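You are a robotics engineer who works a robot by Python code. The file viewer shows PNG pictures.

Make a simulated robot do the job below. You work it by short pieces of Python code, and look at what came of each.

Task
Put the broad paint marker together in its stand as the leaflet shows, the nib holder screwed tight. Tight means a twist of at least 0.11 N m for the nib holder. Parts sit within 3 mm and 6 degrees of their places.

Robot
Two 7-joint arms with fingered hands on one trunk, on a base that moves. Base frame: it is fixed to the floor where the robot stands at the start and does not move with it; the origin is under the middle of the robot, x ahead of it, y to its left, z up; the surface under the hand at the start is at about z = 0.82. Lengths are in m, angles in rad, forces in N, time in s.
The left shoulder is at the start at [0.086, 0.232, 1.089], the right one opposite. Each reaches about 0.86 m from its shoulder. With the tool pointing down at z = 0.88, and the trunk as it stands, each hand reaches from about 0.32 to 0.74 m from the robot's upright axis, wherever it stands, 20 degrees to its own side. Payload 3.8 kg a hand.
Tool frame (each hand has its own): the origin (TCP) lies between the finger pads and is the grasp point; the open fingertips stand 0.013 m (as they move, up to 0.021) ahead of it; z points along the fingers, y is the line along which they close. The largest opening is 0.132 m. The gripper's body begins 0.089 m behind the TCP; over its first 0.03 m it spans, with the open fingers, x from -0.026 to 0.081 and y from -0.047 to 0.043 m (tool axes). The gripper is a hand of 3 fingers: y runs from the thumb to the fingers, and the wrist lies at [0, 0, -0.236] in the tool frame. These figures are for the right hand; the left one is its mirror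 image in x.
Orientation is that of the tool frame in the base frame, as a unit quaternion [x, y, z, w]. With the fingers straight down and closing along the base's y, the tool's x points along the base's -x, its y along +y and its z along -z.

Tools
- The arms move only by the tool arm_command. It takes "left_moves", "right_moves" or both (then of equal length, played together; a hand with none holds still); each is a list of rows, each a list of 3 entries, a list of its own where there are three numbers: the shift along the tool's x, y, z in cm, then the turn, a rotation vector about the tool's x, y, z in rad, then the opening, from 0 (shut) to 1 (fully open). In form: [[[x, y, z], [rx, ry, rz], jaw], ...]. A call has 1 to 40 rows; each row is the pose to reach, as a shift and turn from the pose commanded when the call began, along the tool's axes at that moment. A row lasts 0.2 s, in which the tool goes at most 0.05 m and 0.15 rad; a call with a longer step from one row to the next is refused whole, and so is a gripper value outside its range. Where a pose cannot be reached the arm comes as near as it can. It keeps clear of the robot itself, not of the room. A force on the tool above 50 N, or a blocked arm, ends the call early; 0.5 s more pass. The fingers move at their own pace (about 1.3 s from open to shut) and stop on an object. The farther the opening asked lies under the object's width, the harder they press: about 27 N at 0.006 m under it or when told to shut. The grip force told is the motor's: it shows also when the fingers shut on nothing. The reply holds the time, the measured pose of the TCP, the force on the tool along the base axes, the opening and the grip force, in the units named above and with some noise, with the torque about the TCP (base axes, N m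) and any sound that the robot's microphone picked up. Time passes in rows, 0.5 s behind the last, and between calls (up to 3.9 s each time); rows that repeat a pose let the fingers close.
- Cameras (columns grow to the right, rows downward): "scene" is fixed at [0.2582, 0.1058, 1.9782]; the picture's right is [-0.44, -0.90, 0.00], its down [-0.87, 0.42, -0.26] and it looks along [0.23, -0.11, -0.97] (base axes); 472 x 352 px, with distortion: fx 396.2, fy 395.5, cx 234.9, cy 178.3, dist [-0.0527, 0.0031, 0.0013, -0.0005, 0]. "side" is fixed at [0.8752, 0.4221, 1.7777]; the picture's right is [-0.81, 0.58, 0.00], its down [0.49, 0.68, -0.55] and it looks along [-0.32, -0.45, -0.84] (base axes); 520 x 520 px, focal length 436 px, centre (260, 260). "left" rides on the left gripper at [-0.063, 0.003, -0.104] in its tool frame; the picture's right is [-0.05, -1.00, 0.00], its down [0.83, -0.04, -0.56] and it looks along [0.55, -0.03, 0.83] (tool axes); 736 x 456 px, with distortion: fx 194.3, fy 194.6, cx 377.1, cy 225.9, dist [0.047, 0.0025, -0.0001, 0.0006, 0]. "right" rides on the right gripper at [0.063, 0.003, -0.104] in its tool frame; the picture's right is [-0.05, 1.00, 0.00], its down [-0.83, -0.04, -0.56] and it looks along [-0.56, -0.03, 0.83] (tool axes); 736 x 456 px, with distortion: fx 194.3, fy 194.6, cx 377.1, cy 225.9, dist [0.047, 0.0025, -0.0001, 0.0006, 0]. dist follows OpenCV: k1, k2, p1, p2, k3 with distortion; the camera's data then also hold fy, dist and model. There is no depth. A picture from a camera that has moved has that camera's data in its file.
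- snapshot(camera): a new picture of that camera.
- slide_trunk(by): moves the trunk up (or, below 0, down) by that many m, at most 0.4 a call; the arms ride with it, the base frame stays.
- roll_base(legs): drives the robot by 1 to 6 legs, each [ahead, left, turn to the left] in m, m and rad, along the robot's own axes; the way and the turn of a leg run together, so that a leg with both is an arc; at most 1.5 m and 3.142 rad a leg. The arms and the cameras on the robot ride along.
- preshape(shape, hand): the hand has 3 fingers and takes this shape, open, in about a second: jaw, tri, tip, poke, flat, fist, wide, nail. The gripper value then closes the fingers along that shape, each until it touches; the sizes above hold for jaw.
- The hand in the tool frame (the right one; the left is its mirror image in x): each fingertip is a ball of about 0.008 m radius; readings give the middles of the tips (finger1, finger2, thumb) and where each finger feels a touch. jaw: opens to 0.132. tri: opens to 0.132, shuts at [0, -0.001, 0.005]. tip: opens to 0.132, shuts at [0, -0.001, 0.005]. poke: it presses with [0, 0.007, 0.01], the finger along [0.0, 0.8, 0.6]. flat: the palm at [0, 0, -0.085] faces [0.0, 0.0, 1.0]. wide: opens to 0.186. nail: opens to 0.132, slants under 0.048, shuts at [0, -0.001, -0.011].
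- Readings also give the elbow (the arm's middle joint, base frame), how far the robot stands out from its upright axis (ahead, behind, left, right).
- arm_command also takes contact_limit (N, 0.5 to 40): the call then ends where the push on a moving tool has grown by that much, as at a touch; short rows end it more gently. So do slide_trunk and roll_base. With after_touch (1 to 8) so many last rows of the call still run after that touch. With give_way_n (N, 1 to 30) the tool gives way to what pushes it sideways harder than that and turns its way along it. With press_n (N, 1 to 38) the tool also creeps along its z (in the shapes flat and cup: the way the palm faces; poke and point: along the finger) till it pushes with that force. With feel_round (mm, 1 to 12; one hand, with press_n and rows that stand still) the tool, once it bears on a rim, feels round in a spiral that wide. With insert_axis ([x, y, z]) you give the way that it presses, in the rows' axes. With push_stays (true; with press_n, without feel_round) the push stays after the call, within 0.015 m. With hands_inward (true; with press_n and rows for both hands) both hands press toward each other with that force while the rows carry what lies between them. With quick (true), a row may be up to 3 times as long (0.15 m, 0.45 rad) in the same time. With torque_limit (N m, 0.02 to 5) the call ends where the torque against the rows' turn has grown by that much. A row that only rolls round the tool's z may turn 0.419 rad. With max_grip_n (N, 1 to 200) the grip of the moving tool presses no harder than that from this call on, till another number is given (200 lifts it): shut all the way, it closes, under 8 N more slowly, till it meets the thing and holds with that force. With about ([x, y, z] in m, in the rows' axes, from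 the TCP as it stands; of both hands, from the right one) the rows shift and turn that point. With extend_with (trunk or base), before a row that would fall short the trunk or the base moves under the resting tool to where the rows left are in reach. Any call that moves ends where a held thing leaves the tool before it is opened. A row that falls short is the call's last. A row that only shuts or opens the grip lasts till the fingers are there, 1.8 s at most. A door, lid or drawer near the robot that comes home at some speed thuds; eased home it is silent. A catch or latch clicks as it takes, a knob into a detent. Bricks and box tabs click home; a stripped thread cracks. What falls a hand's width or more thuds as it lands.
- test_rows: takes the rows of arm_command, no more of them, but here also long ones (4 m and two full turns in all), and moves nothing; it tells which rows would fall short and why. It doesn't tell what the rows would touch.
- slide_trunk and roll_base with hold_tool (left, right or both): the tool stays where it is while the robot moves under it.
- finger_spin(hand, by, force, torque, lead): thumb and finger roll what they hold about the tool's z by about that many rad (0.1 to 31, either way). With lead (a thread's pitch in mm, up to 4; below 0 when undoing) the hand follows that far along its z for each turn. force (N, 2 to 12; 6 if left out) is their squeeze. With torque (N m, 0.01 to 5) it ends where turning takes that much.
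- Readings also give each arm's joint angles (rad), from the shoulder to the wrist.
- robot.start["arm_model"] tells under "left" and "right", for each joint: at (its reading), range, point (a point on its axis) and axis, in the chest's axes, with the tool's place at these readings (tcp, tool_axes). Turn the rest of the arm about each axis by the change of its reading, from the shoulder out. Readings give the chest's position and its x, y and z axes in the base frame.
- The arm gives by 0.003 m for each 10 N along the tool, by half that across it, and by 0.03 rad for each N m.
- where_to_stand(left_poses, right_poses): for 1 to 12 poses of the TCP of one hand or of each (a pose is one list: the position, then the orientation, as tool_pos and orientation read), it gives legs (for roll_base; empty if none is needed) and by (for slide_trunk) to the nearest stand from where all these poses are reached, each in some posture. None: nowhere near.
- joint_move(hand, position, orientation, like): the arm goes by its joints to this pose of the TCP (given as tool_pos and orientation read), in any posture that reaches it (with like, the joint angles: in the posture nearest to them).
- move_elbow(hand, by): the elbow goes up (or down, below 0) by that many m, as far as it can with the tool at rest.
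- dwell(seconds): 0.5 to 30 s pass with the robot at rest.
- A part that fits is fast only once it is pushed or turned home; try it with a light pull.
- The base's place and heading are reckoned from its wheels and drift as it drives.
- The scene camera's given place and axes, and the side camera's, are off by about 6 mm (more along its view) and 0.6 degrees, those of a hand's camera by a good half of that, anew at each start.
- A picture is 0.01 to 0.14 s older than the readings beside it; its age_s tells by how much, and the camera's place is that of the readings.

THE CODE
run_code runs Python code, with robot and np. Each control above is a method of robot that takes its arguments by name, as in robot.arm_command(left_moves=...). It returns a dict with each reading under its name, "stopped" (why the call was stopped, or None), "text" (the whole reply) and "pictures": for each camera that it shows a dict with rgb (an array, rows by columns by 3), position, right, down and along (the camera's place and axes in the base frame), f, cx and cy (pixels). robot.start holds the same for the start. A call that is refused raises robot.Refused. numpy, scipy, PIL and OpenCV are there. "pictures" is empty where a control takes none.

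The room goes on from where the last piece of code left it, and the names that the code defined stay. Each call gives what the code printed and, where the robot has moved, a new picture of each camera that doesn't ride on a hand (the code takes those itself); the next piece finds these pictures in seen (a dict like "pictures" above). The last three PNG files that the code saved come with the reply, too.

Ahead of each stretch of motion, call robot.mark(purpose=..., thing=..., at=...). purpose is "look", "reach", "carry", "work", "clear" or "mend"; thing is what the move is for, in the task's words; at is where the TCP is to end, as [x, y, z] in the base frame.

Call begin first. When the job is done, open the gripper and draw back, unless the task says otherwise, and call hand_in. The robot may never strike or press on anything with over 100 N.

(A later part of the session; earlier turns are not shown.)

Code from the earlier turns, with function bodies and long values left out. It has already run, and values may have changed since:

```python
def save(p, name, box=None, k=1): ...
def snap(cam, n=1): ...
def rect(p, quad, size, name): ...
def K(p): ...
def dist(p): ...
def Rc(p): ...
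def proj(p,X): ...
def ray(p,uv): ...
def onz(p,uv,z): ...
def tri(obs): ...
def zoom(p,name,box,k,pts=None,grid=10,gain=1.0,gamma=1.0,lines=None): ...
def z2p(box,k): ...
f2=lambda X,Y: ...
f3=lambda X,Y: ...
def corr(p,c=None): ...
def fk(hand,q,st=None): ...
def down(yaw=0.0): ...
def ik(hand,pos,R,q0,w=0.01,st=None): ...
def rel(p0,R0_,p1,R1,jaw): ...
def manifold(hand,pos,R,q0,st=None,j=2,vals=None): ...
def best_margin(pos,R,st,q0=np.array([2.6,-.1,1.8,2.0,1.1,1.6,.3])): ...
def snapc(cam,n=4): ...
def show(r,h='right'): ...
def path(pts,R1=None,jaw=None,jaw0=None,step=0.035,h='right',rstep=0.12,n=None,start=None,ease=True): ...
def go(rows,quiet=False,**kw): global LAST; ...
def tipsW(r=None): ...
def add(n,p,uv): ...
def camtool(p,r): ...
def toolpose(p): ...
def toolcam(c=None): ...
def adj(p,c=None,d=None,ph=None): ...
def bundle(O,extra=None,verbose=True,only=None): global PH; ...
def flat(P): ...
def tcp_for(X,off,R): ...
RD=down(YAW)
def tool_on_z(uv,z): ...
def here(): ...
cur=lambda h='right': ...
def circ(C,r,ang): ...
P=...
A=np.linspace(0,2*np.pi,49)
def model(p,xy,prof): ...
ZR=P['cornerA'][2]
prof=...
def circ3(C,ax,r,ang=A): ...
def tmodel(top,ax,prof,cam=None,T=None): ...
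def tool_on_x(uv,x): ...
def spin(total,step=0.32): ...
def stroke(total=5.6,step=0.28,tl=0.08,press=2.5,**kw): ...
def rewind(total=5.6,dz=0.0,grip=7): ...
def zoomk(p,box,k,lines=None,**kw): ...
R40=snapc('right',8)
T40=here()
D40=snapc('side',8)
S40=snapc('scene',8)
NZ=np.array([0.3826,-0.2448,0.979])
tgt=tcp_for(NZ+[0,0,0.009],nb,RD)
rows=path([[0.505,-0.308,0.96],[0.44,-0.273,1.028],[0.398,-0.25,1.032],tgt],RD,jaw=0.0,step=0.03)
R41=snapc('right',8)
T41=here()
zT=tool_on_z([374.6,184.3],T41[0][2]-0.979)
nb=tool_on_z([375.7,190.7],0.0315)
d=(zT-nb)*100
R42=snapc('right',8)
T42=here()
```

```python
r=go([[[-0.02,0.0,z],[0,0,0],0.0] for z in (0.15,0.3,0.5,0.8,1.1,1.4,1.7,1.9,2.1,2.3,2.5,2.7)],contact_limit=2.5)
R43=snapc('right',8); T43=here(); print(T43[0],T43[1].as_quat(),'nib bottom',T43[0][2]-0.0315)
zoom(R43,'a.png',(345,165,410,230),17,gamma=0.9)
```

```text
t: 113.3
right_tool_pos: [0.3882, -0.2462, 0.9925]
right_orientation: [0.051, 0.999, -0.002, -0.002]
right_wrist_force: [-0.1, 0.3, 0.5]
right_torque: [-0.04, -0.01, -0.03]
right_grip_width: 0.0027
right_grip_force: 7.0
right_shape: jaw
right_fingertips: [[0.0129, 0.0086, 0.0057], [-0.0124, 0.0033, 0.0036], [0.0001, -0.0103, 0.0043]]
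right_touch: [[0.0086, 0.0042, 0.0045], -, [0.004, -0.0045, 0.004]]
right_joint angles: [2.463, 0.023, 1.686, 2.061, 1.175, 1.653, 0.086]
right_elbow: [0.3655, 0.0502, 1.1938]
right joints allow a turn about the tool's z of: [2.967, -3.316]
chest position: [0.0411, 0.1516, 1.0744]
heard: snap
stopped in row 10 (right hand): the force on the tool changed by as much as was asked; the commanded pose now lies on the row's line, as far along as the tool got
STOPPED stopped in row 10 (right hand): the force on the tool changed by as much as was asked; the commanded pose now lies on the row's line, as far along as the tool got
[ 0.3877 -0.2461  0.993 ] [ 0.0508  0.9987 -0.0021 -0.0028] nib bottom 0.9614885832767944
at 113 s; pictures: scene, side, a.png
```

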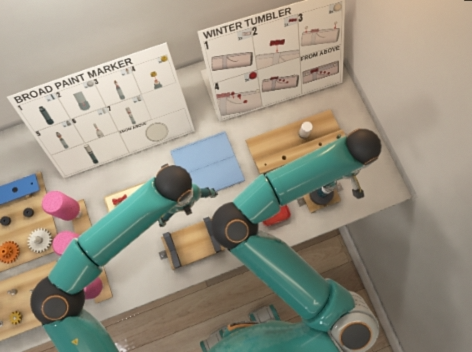

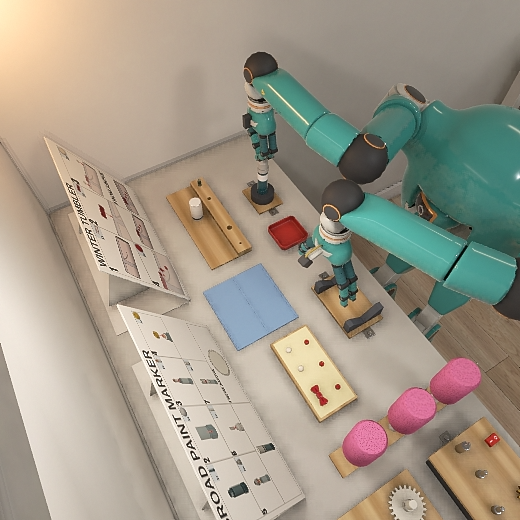

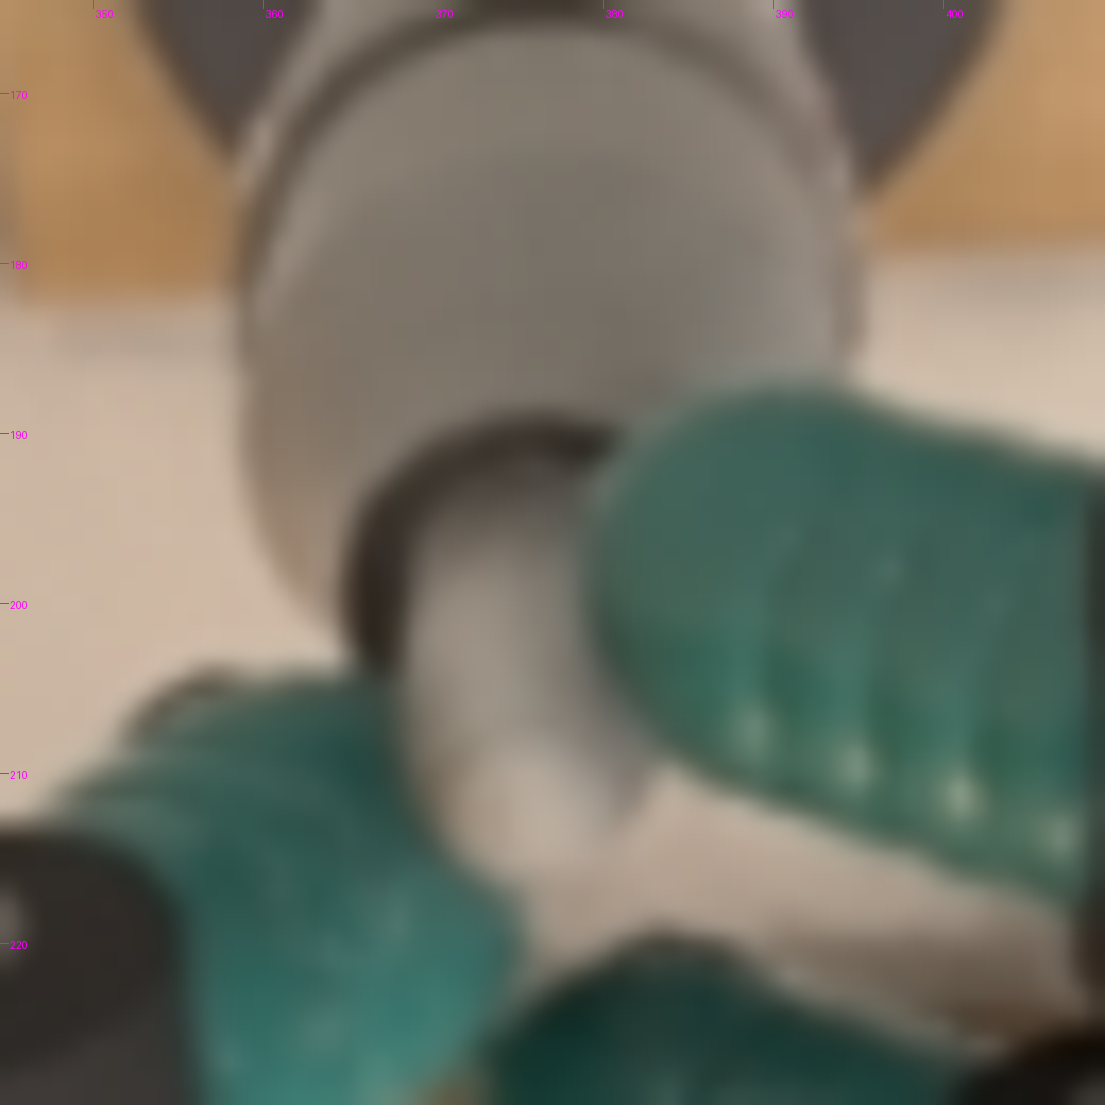

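```python
robot.mark(purpose='work',thing='nib',at=[0.388,-0.246,0.991])
r=go([[[0,0,0],[0,0,0],0.0]]*5,press_n=5)
R44=snapc('right',8); T44=here(); print(T44[0],T44[1].as_quat(),'nib bottom',T44[0][2]-0.0315)
zoom(R44,'a.png',(345,165,410,230),17,gamma=0.9)
```

```text
t: 114.6
right_tool_pos: [0.3879, -0.2465, 0.992]
right_orientation: [0.051, 0.999, -0.002, -0.002]
right_wrist_force: [0.9, -0.1, 5.5]
right_mean force: [0.4, 0.65, 4.01]
right_torque: [0.02, 0.05, 0.0]
right_grip_width: 0.0033
right_grip_force: 7.3
right_shape: jaw
right_fingertips: [[0.0129, 0.0086, 0.0057], [-0.0124, 0.0033, 0.0036], [0.0001, -0.0103, 0.0043]]
right_touch: [[0.0077, 0.005, 0.0069], -, [0.0046, -0.0035, 0.0034]]
right_joint angles: [2.461, 0.024, 1.688, 2.063, 1.176, 1.651, 0.084]
right_elbow: [0.3654, 0.0481, 1.1909]
right joints allow a turn about the tool's z of: [2.967, -3.316]
chest position: [0.0409, 0.1518, 1.0744]
[ 0.3874 -0.2464  0.9925] [ 0.0507  0.9987 -0.002  -0.0027] nib bottom 0.9610044549040184
at 115 s; pictures: scene, side, a.png
```

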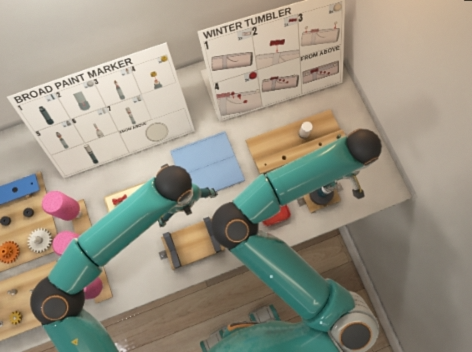

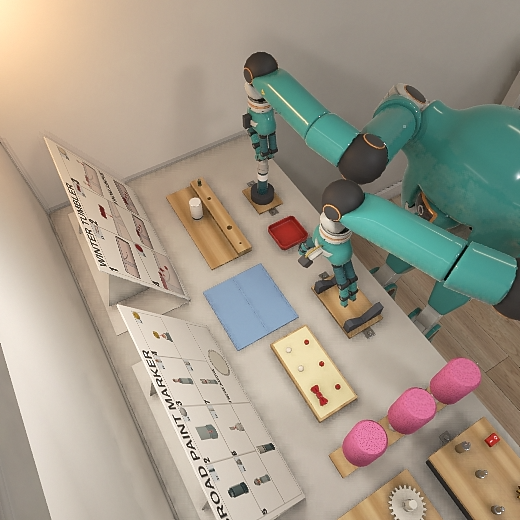

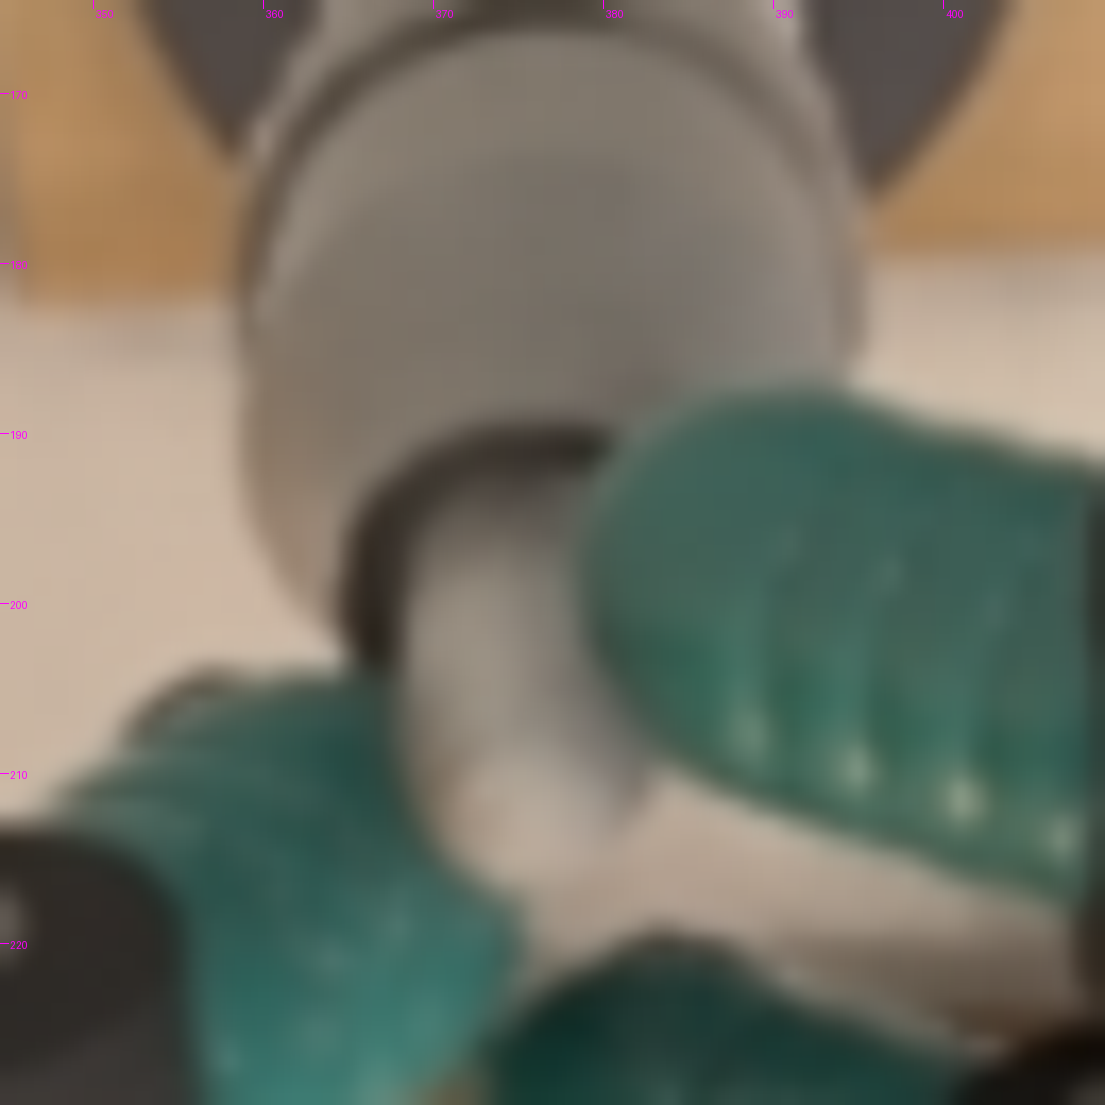

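```python
robot.mark(purpose='clear',thing='nib',at=[0.388,-0.246,1.02])
r=go([[[0,0,-0.1],[0,0,0],0.31],[[0,0,-0.3],[0,0,0],0.31]]+[[[0,0,-z],[0,0,0.0],0.31] for z in (1.5,3.0)],quiet=True)
R45=snapc('right',6); T45=here(); print(T45[0],T45[1].as_quat())
zoom(R45,'a.png',(335,135,425,225),12,gamma=0.9)
C=P['cap_top']
tgt=tcp_for([C[0],C[1],0.907],[0,0.002,0],RD)
robot.mark(purpose='reach',thing='cap',at=[float(tgt[0]),float(tgt[1]),0.8695])
rows=path([[0.45,-0.262,1.02],[0.545,-0.288,0.96],tgt],RD,jaw=0.31,step=0.03)
r=go(rows)
R46=snapc('right',6); T46=here(); print(T46[0],T46[1].as_quat(),tgt)
prof['cap']=[(0.888,.0148),(0.887,.0157),(0.826,.0157)]
zoom(R46,'b.png',(320,150,440,250),11,gamma=0.9,lines=model(R46,C,prof['cap']))
save(R46,'r.png',k=2)
```

```text
[ 0.3873 -0.247   1.0212] [ 0.0513  0.9987 -0.0019 -0.0025]
t: 118.5
right_tool_pos: [0.5735, -0.2945, 0.9042]
right_orientation: [0.05, 0.999, 0.001, 0.001]
right_wrist_force: [-0.1, -0.7, 1.1]
right_torque: [-0.02, 0.02, -0.03]
right_grip_width: 0.04
right_grip_force: 0.1
right_shape: jaw
right_fingertips: [[0.0119, 0.0279, 0.0043], [-0.0125, 0.0286, 0.0049], [0.0, -0.0288, 0.0047]]
right_joint angles: [2.185, 0.272, 1.84, 1.285, 1.457, 1.611, 0.588]
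right_elbow: [0.4087, -0.0469, 1.1259]
right joints allow a turn about the tool's z of: [2.269, -3.665]
chest position: [0.0422, 0.1514, 1.076]
[ 0.5734 -0.2945  0.904 ] [0.0503 0.9987 0.0005 0.0002] [ 0.5715 -0.2951  0.907 ]
at 119 s; pictures: scene, side, a.png, b.png, r.png
```

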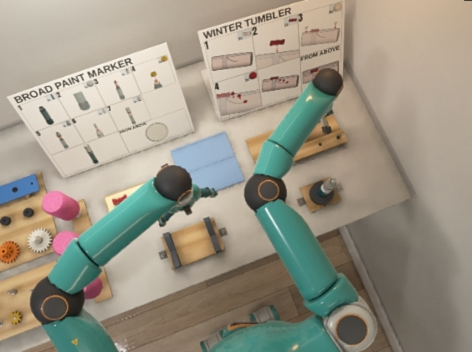

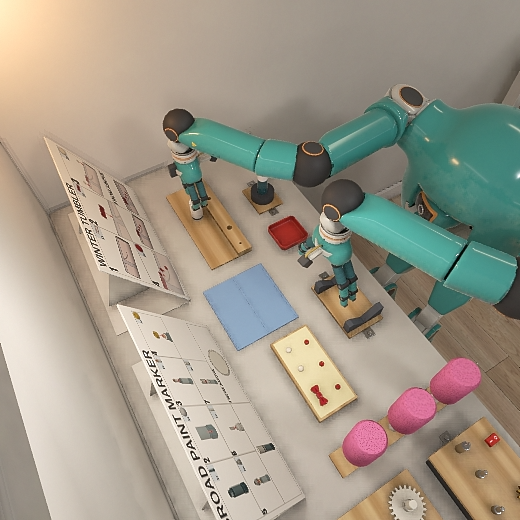

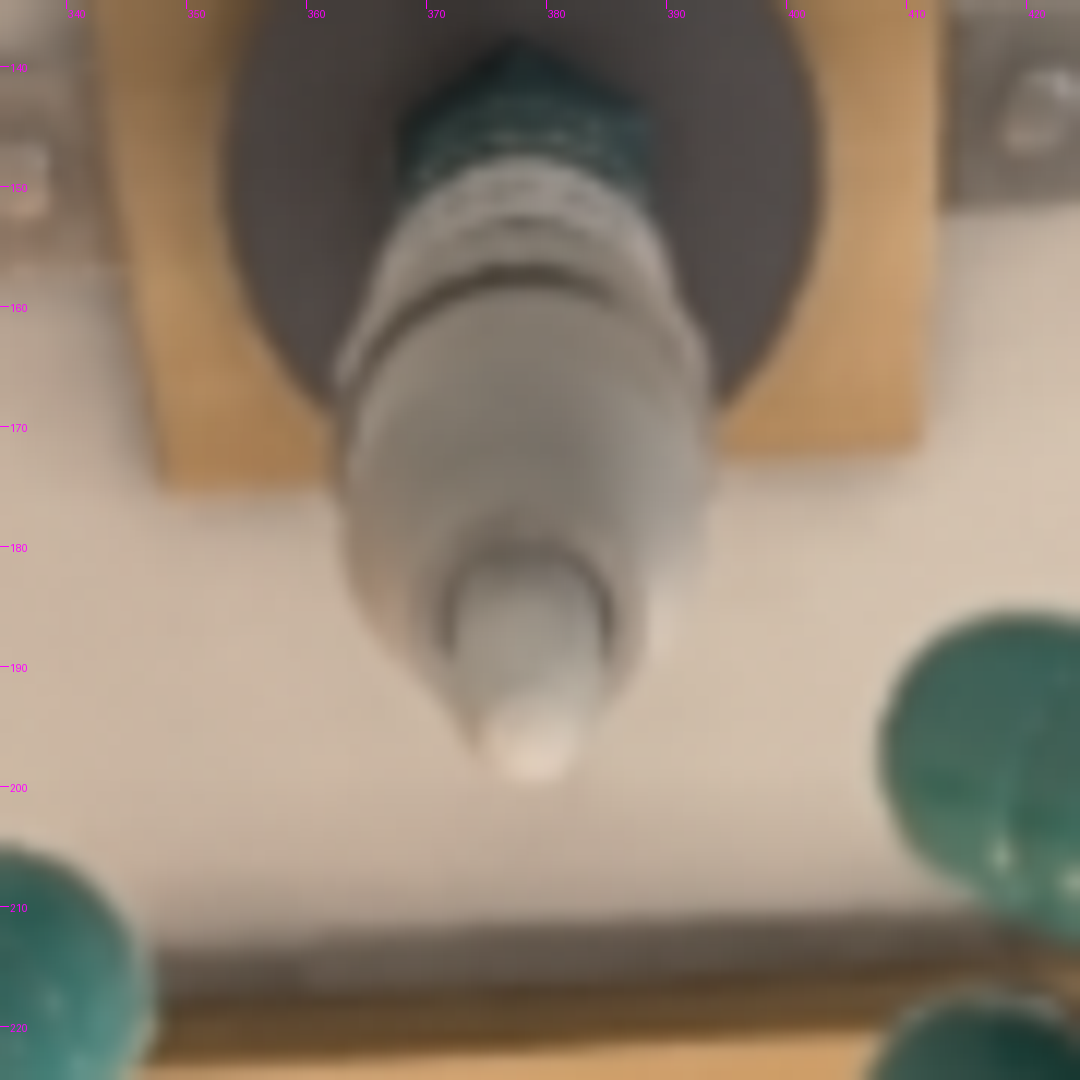

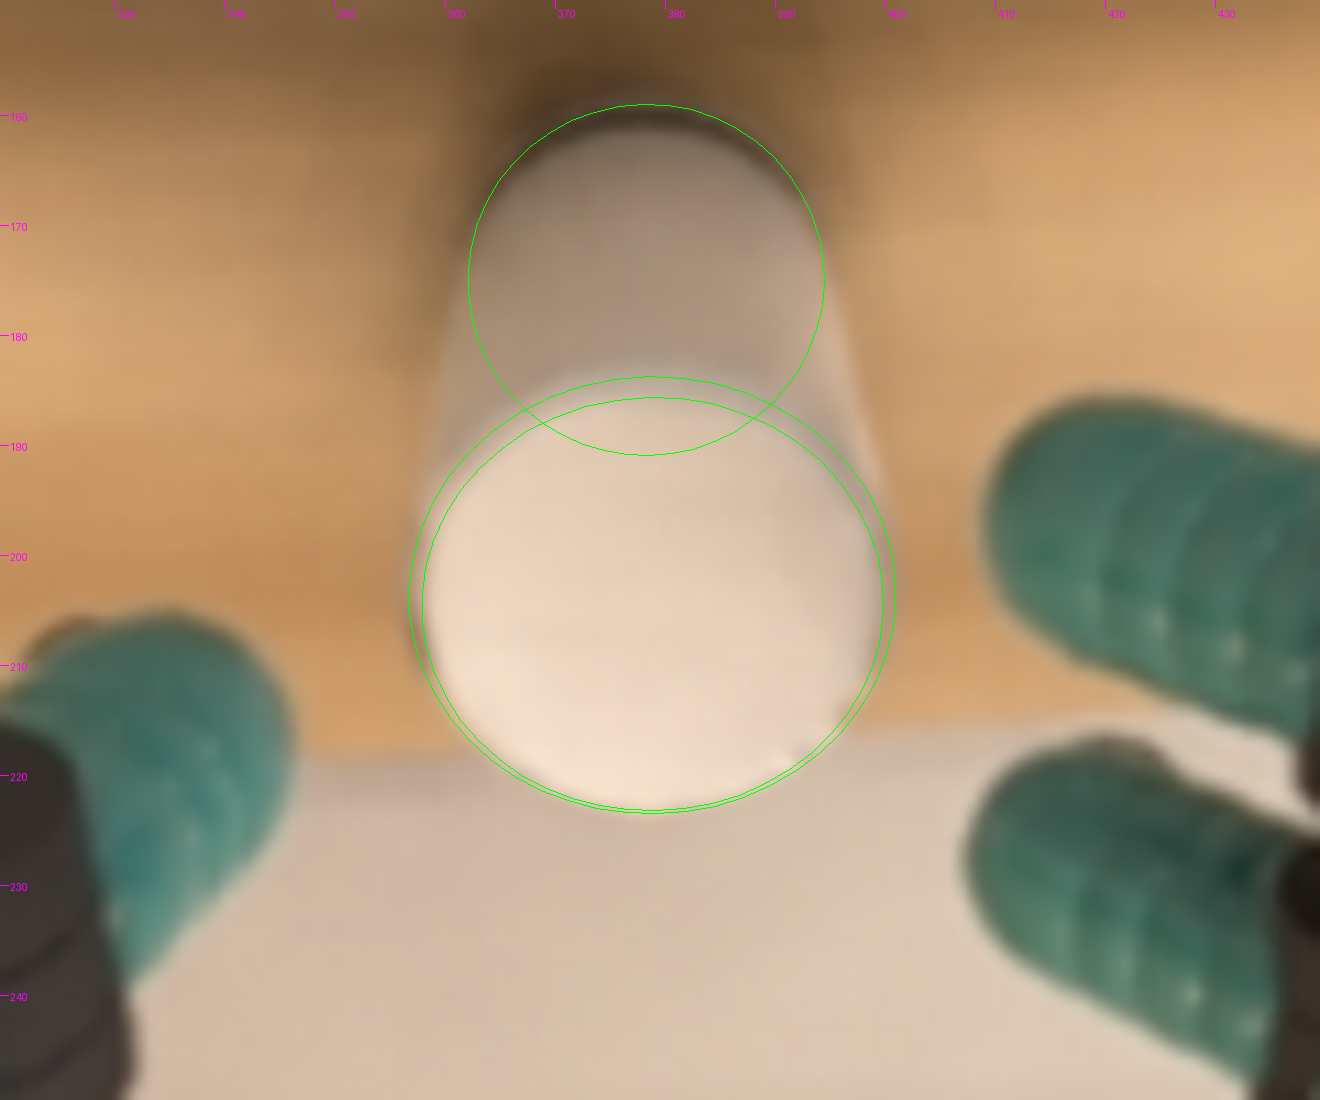

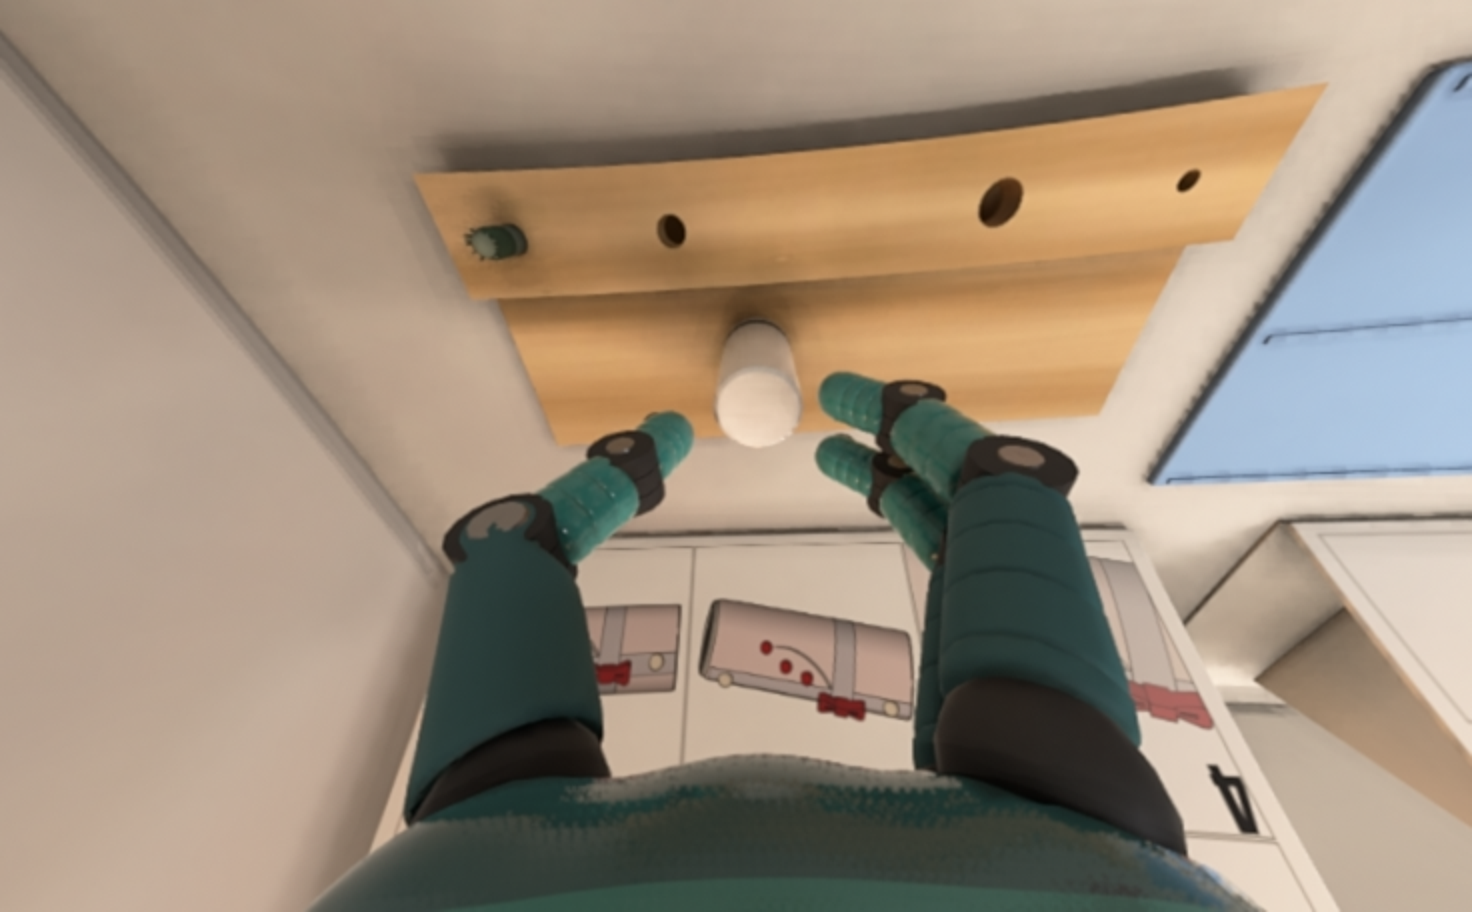

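```python
cT=tool_on_z([378.6,204.0],T46[0][2]-0.888); print(cT)
d=[cT[0]*100*0.8,(cT[1]-0.0018)*100,(T46[0][2]-0.8695)*100]
r=go([[[d[0],d[1],d[2]*f],[0,0,0],0.31] for f in (0.25,0.6,0.88,1.0)],quiet=True)
R47=snapc('right',6); T47=here(); print(T47[0])
cp=[(0,.015),(0.001,.0162),(0.062,.0162)]
zoom(R47,'b.png',(320,160,440,275),10,gamma=0.9,lines=tmodel([0,0.0018,T47[0][2]-0.888],[0,0,1],cp))
```

```text
[0.0028 0.0011 0.016 ]
[ 0.5699 -0.2958  0.8717]
at 120 s; pictures: scene, side, b.png
```

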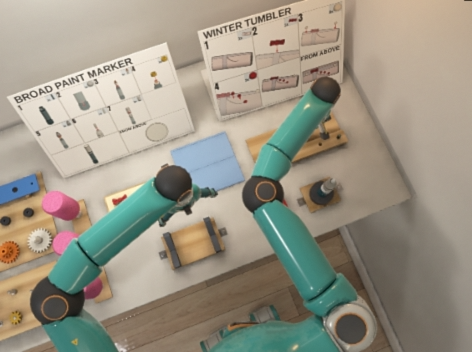

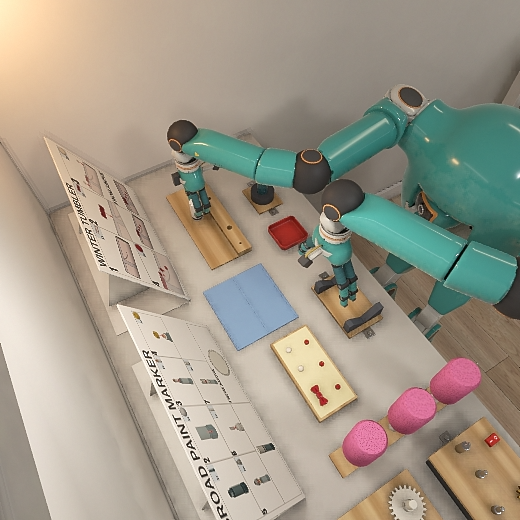

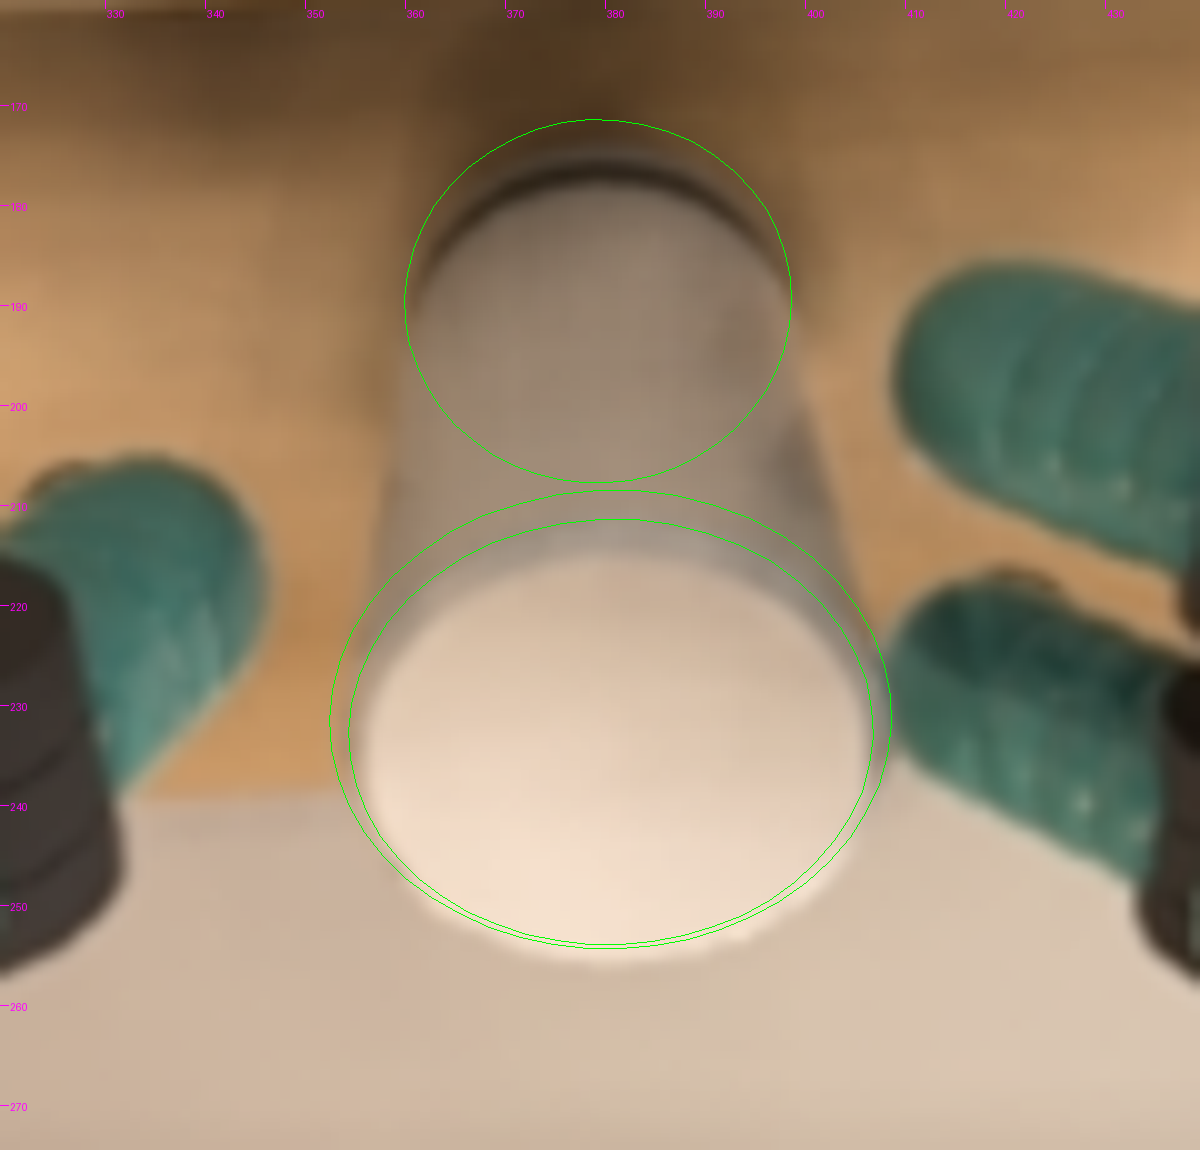

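```python
d=[-0.13,0.02,0.15]
r=go([[d,[0,0,0],0.31],[d,[0,0,0],0.0]],max_grip_n=7)
R48=snapc('right',6); T48=here(); print(T48[0])
zoom(R48,'a.png',(330,160,430,275),9,gamma=0.9,lines=tmodel([0,0.002,T48[0][2]-0.888],[0,0,1],cp))
if r['right_grip_width']>0.02 and '-,' not in r['text'].split('right_touch')[1].split('\n')[0]:
    robot.mark(purpose='carry',thing='cap',at=[0.383,-0.247,0.99])
    r=go([[[0,0,-z],[0,0,0],0.0] for z in (0.4,1.2,2.4,4.0)],max_grip_n=14)
    R49=snapc('right',6); T49=here(); print(T49[0])
    zoom(R49,'b.png',(330,160,430,275),9,gamma=0.9,lines=tmodel([0,0.002,T48[0][2]-0.888],[0,0,1],cp))
```

```text
t: 121.4
right_tool_pos: [0.5696, -0.2959, 0.869]
right_orientation: [0.05, 0.999, 0.001, 0.001]
right_wrist_force: [0.3, 0.7, 0.2]
right_torque: [-0.01, 0.01, 0.03]
right_grip_width: 0.0242
right_grip_force: 5.1
right_shape: jaw
right_fingertips: [[0.0117, 0.0201, 0.0051], [-0.0119, 0.021, 0.0049], [0.0001, -0.0211, 0.0031]]
right_touch: [[0.0078, 0.0135, 0.0051], [-0.0091, 0.0148, 0.005], [0.0, -0.0133, 0.0033]]
right_joint angles: [2.136, 0.25, 1.871, 1.316, 1.499, 1.56, 0.569]
right_elbow: [0.4108, -0.0423, 1.1084]
right joints allow a turn about the tool's z of: [2.443, -3.665]
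chest position: [0.0422, 0.1513, 1.0759]
[ 0.5702 -0.2965  0.8697]
t: 122.7
right_tool_pos: [0.5719, -0.2945, 0.912]
right_orientation: [0.05, 0.999, 0.001, 0.001]
right_wrist_force: [0.8, 0.8, -0.9]
right_torque: [0.01, 0.02, -0.03]
right_grip_width: 0.0243
right_grip_force: 13.9
right_shape: jaw
right_fingertips: [[0.0119, 0.0194, 0.0049], [-0.0119, 0.02, 0.0052], [0.0003, -0.0201, 0.0048]]
right_touch: [[0.0081, 0.0143, 0.0046], [-0.0095, 0.0148, 0.0047], [0.0, -0.0141, 0.0038]]
right_joint angles: [2.192, 0.271, 1.827, 1.293, 1.454, 1.623, 0.581]
right_elbow: [0.4097, -0.0452, 1.128]
right joints allow a turn about the tool's z of: [2.443, -3.665]
chest position: [0.0422, 0.1513, 1.0759]
[ 0.5715 -0.2951  0.9114]
at 123 s; pictures: scene, side, a.png, b.png
```

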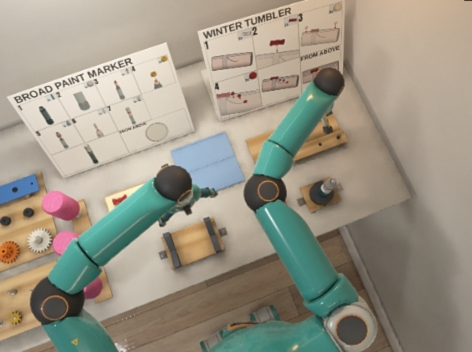

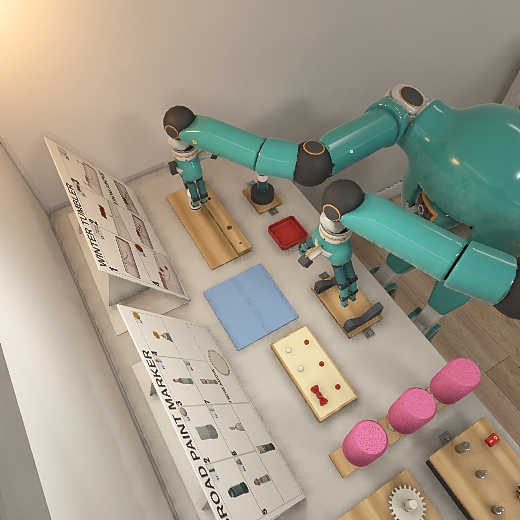

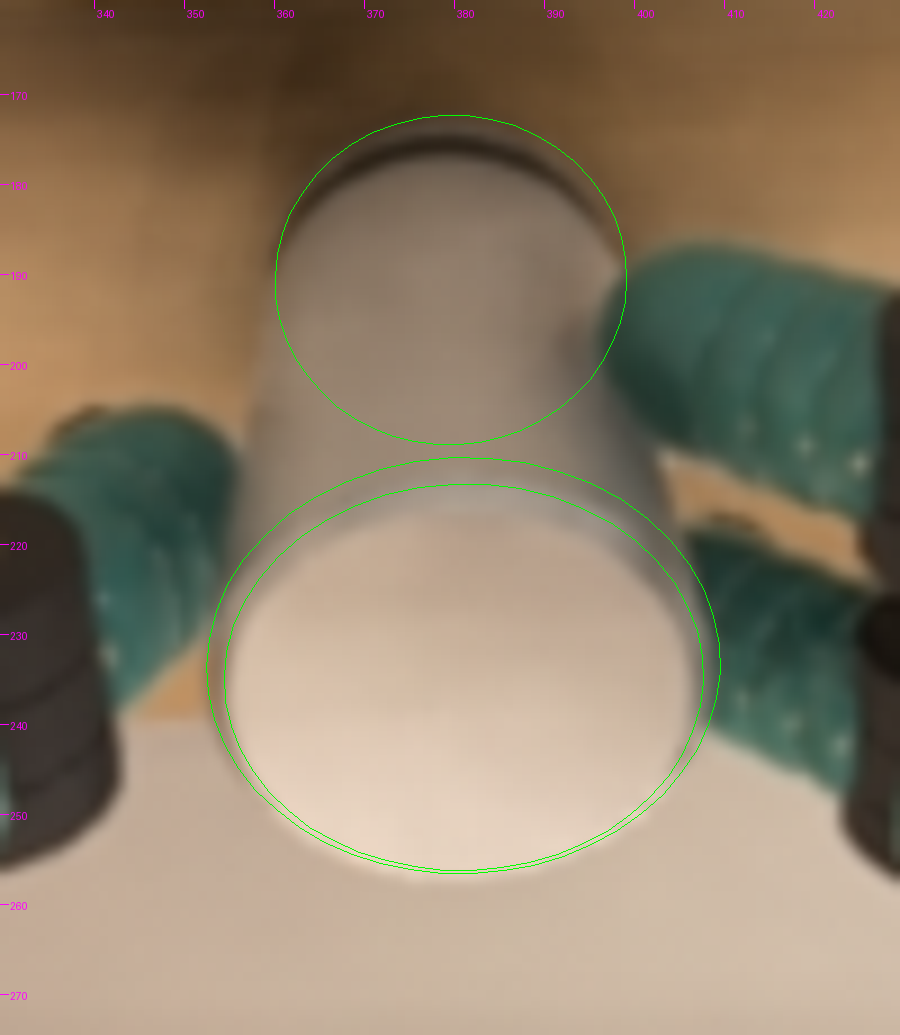

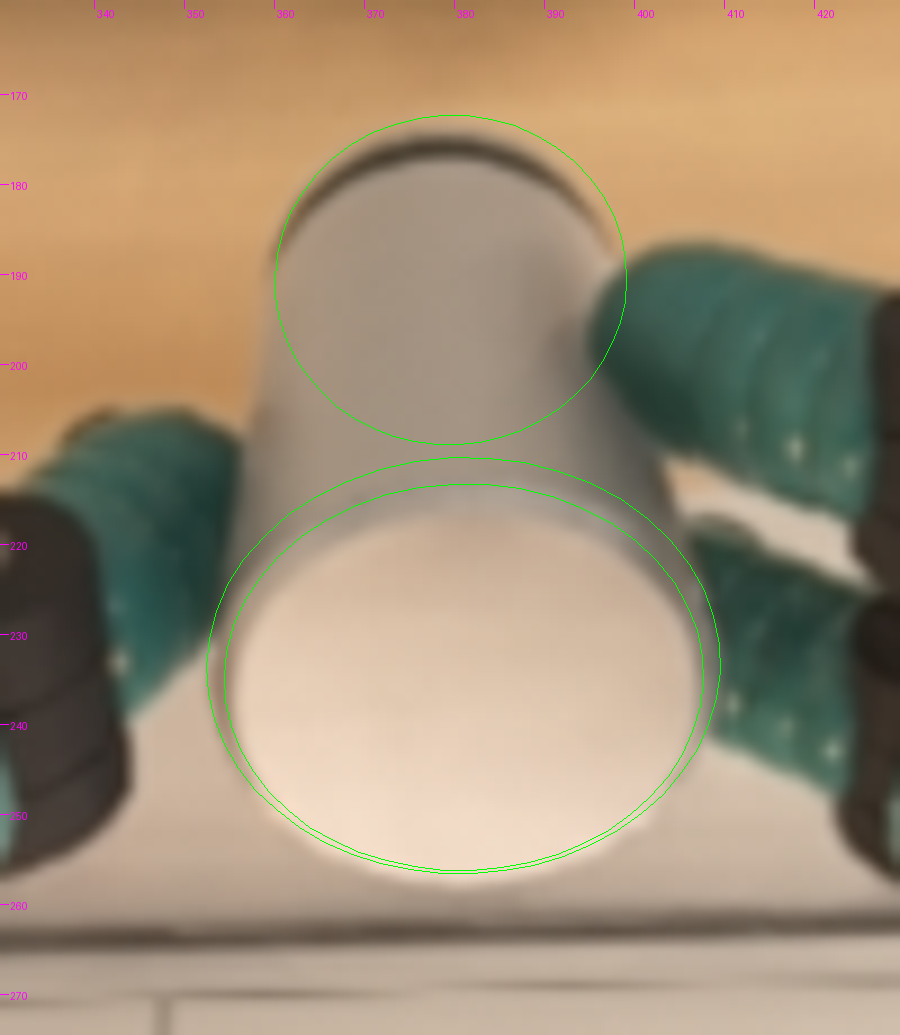

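```python
ax=T45[0]+T45[1].apply(tool_on_z([378.5,186.3],T45[0][2]-0.979)); print(ax)
cb=np.array([-0.0006,0.001,0.0437])
tgt=tcp_for([ax[0],ax[1],1.005],cb,RD); print(tgt)
rows=path([[0.545,-0.289,0.975],[0.46,-0.267,1.055],[0.40,-0.251,1.062],tgt],RD,jaw=0.0,step=0.03)
print(robot.test_rows(right_moves=rows)['text'])
r=go(rows)
R50=snapc('right',8); T50=here(); print(T50[0],T50[1].as_quat())
hq=[(0.979,.0081),(0.9636,.0135),(0.9446,.0135),(0.9446,.0153),(0.9326,.0153)]
zoom(R50,'a.png',(340,125,420,205),14,gamma=0.9,lines=model(R50,ax,hq))
zoom(R50,'b.png',(340,125,420,205),14,gamma=0.9)
zoom(R45,'c.png',(340,135,420,215),14,gamma=0.9,lines=model(R45,ax,hq))
```

```text
[ 0.3819 -0.2452  0.979 ]
[ 0.3812 -0.2462  1.0487]
every row is in reach
right fingertips at the last pose, as now bent (base frame): [[0.37, -0.227, 1.043], [0.394, -0.228, 1.043], [0.378, -0.267, 1.044]]
t: 125.6
right_tool_pos: [0.3816, -0.2462, 1.0462]
right_orientation: [0.047, 0.999, 0.001, 0.003]
right_wrist_force: [0.4, 0.2, 0.7]
right_torque: [-0.03, 0.01, -0.01]
right_grip_width: 0.0238
right_grip_force: 13.8
right_shape: jaw
right_fingertips: [[0.0119, 0.0194, 0.0049], [-0.0119, 0.02, 0.0052], [0.0003, -0.0201, 0.0048]]
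right_touch: [[0.0082, 0.014, 0.0047], [-0.0082, 0.0154, 0.0049], [0.0002, -0.0144, 0.0042]]
right_joint angles: [2.602, 0.059, 1.656, 1.993, 1.037, 1.676, 0.122]
right_elbow: [0.3498, 0.0471, 1.2351]
right joints allow a turn about the tool's z of: [2.967, -3.316]
chest position: [0.0419, 0.1507, 1.0737]
[ 0.3815 -0.2462  1.0465] [0.0465 0.9989 0.0004 0.0022]
at 126 s; pictures: scene, side, a.png, b.png, c.png
```

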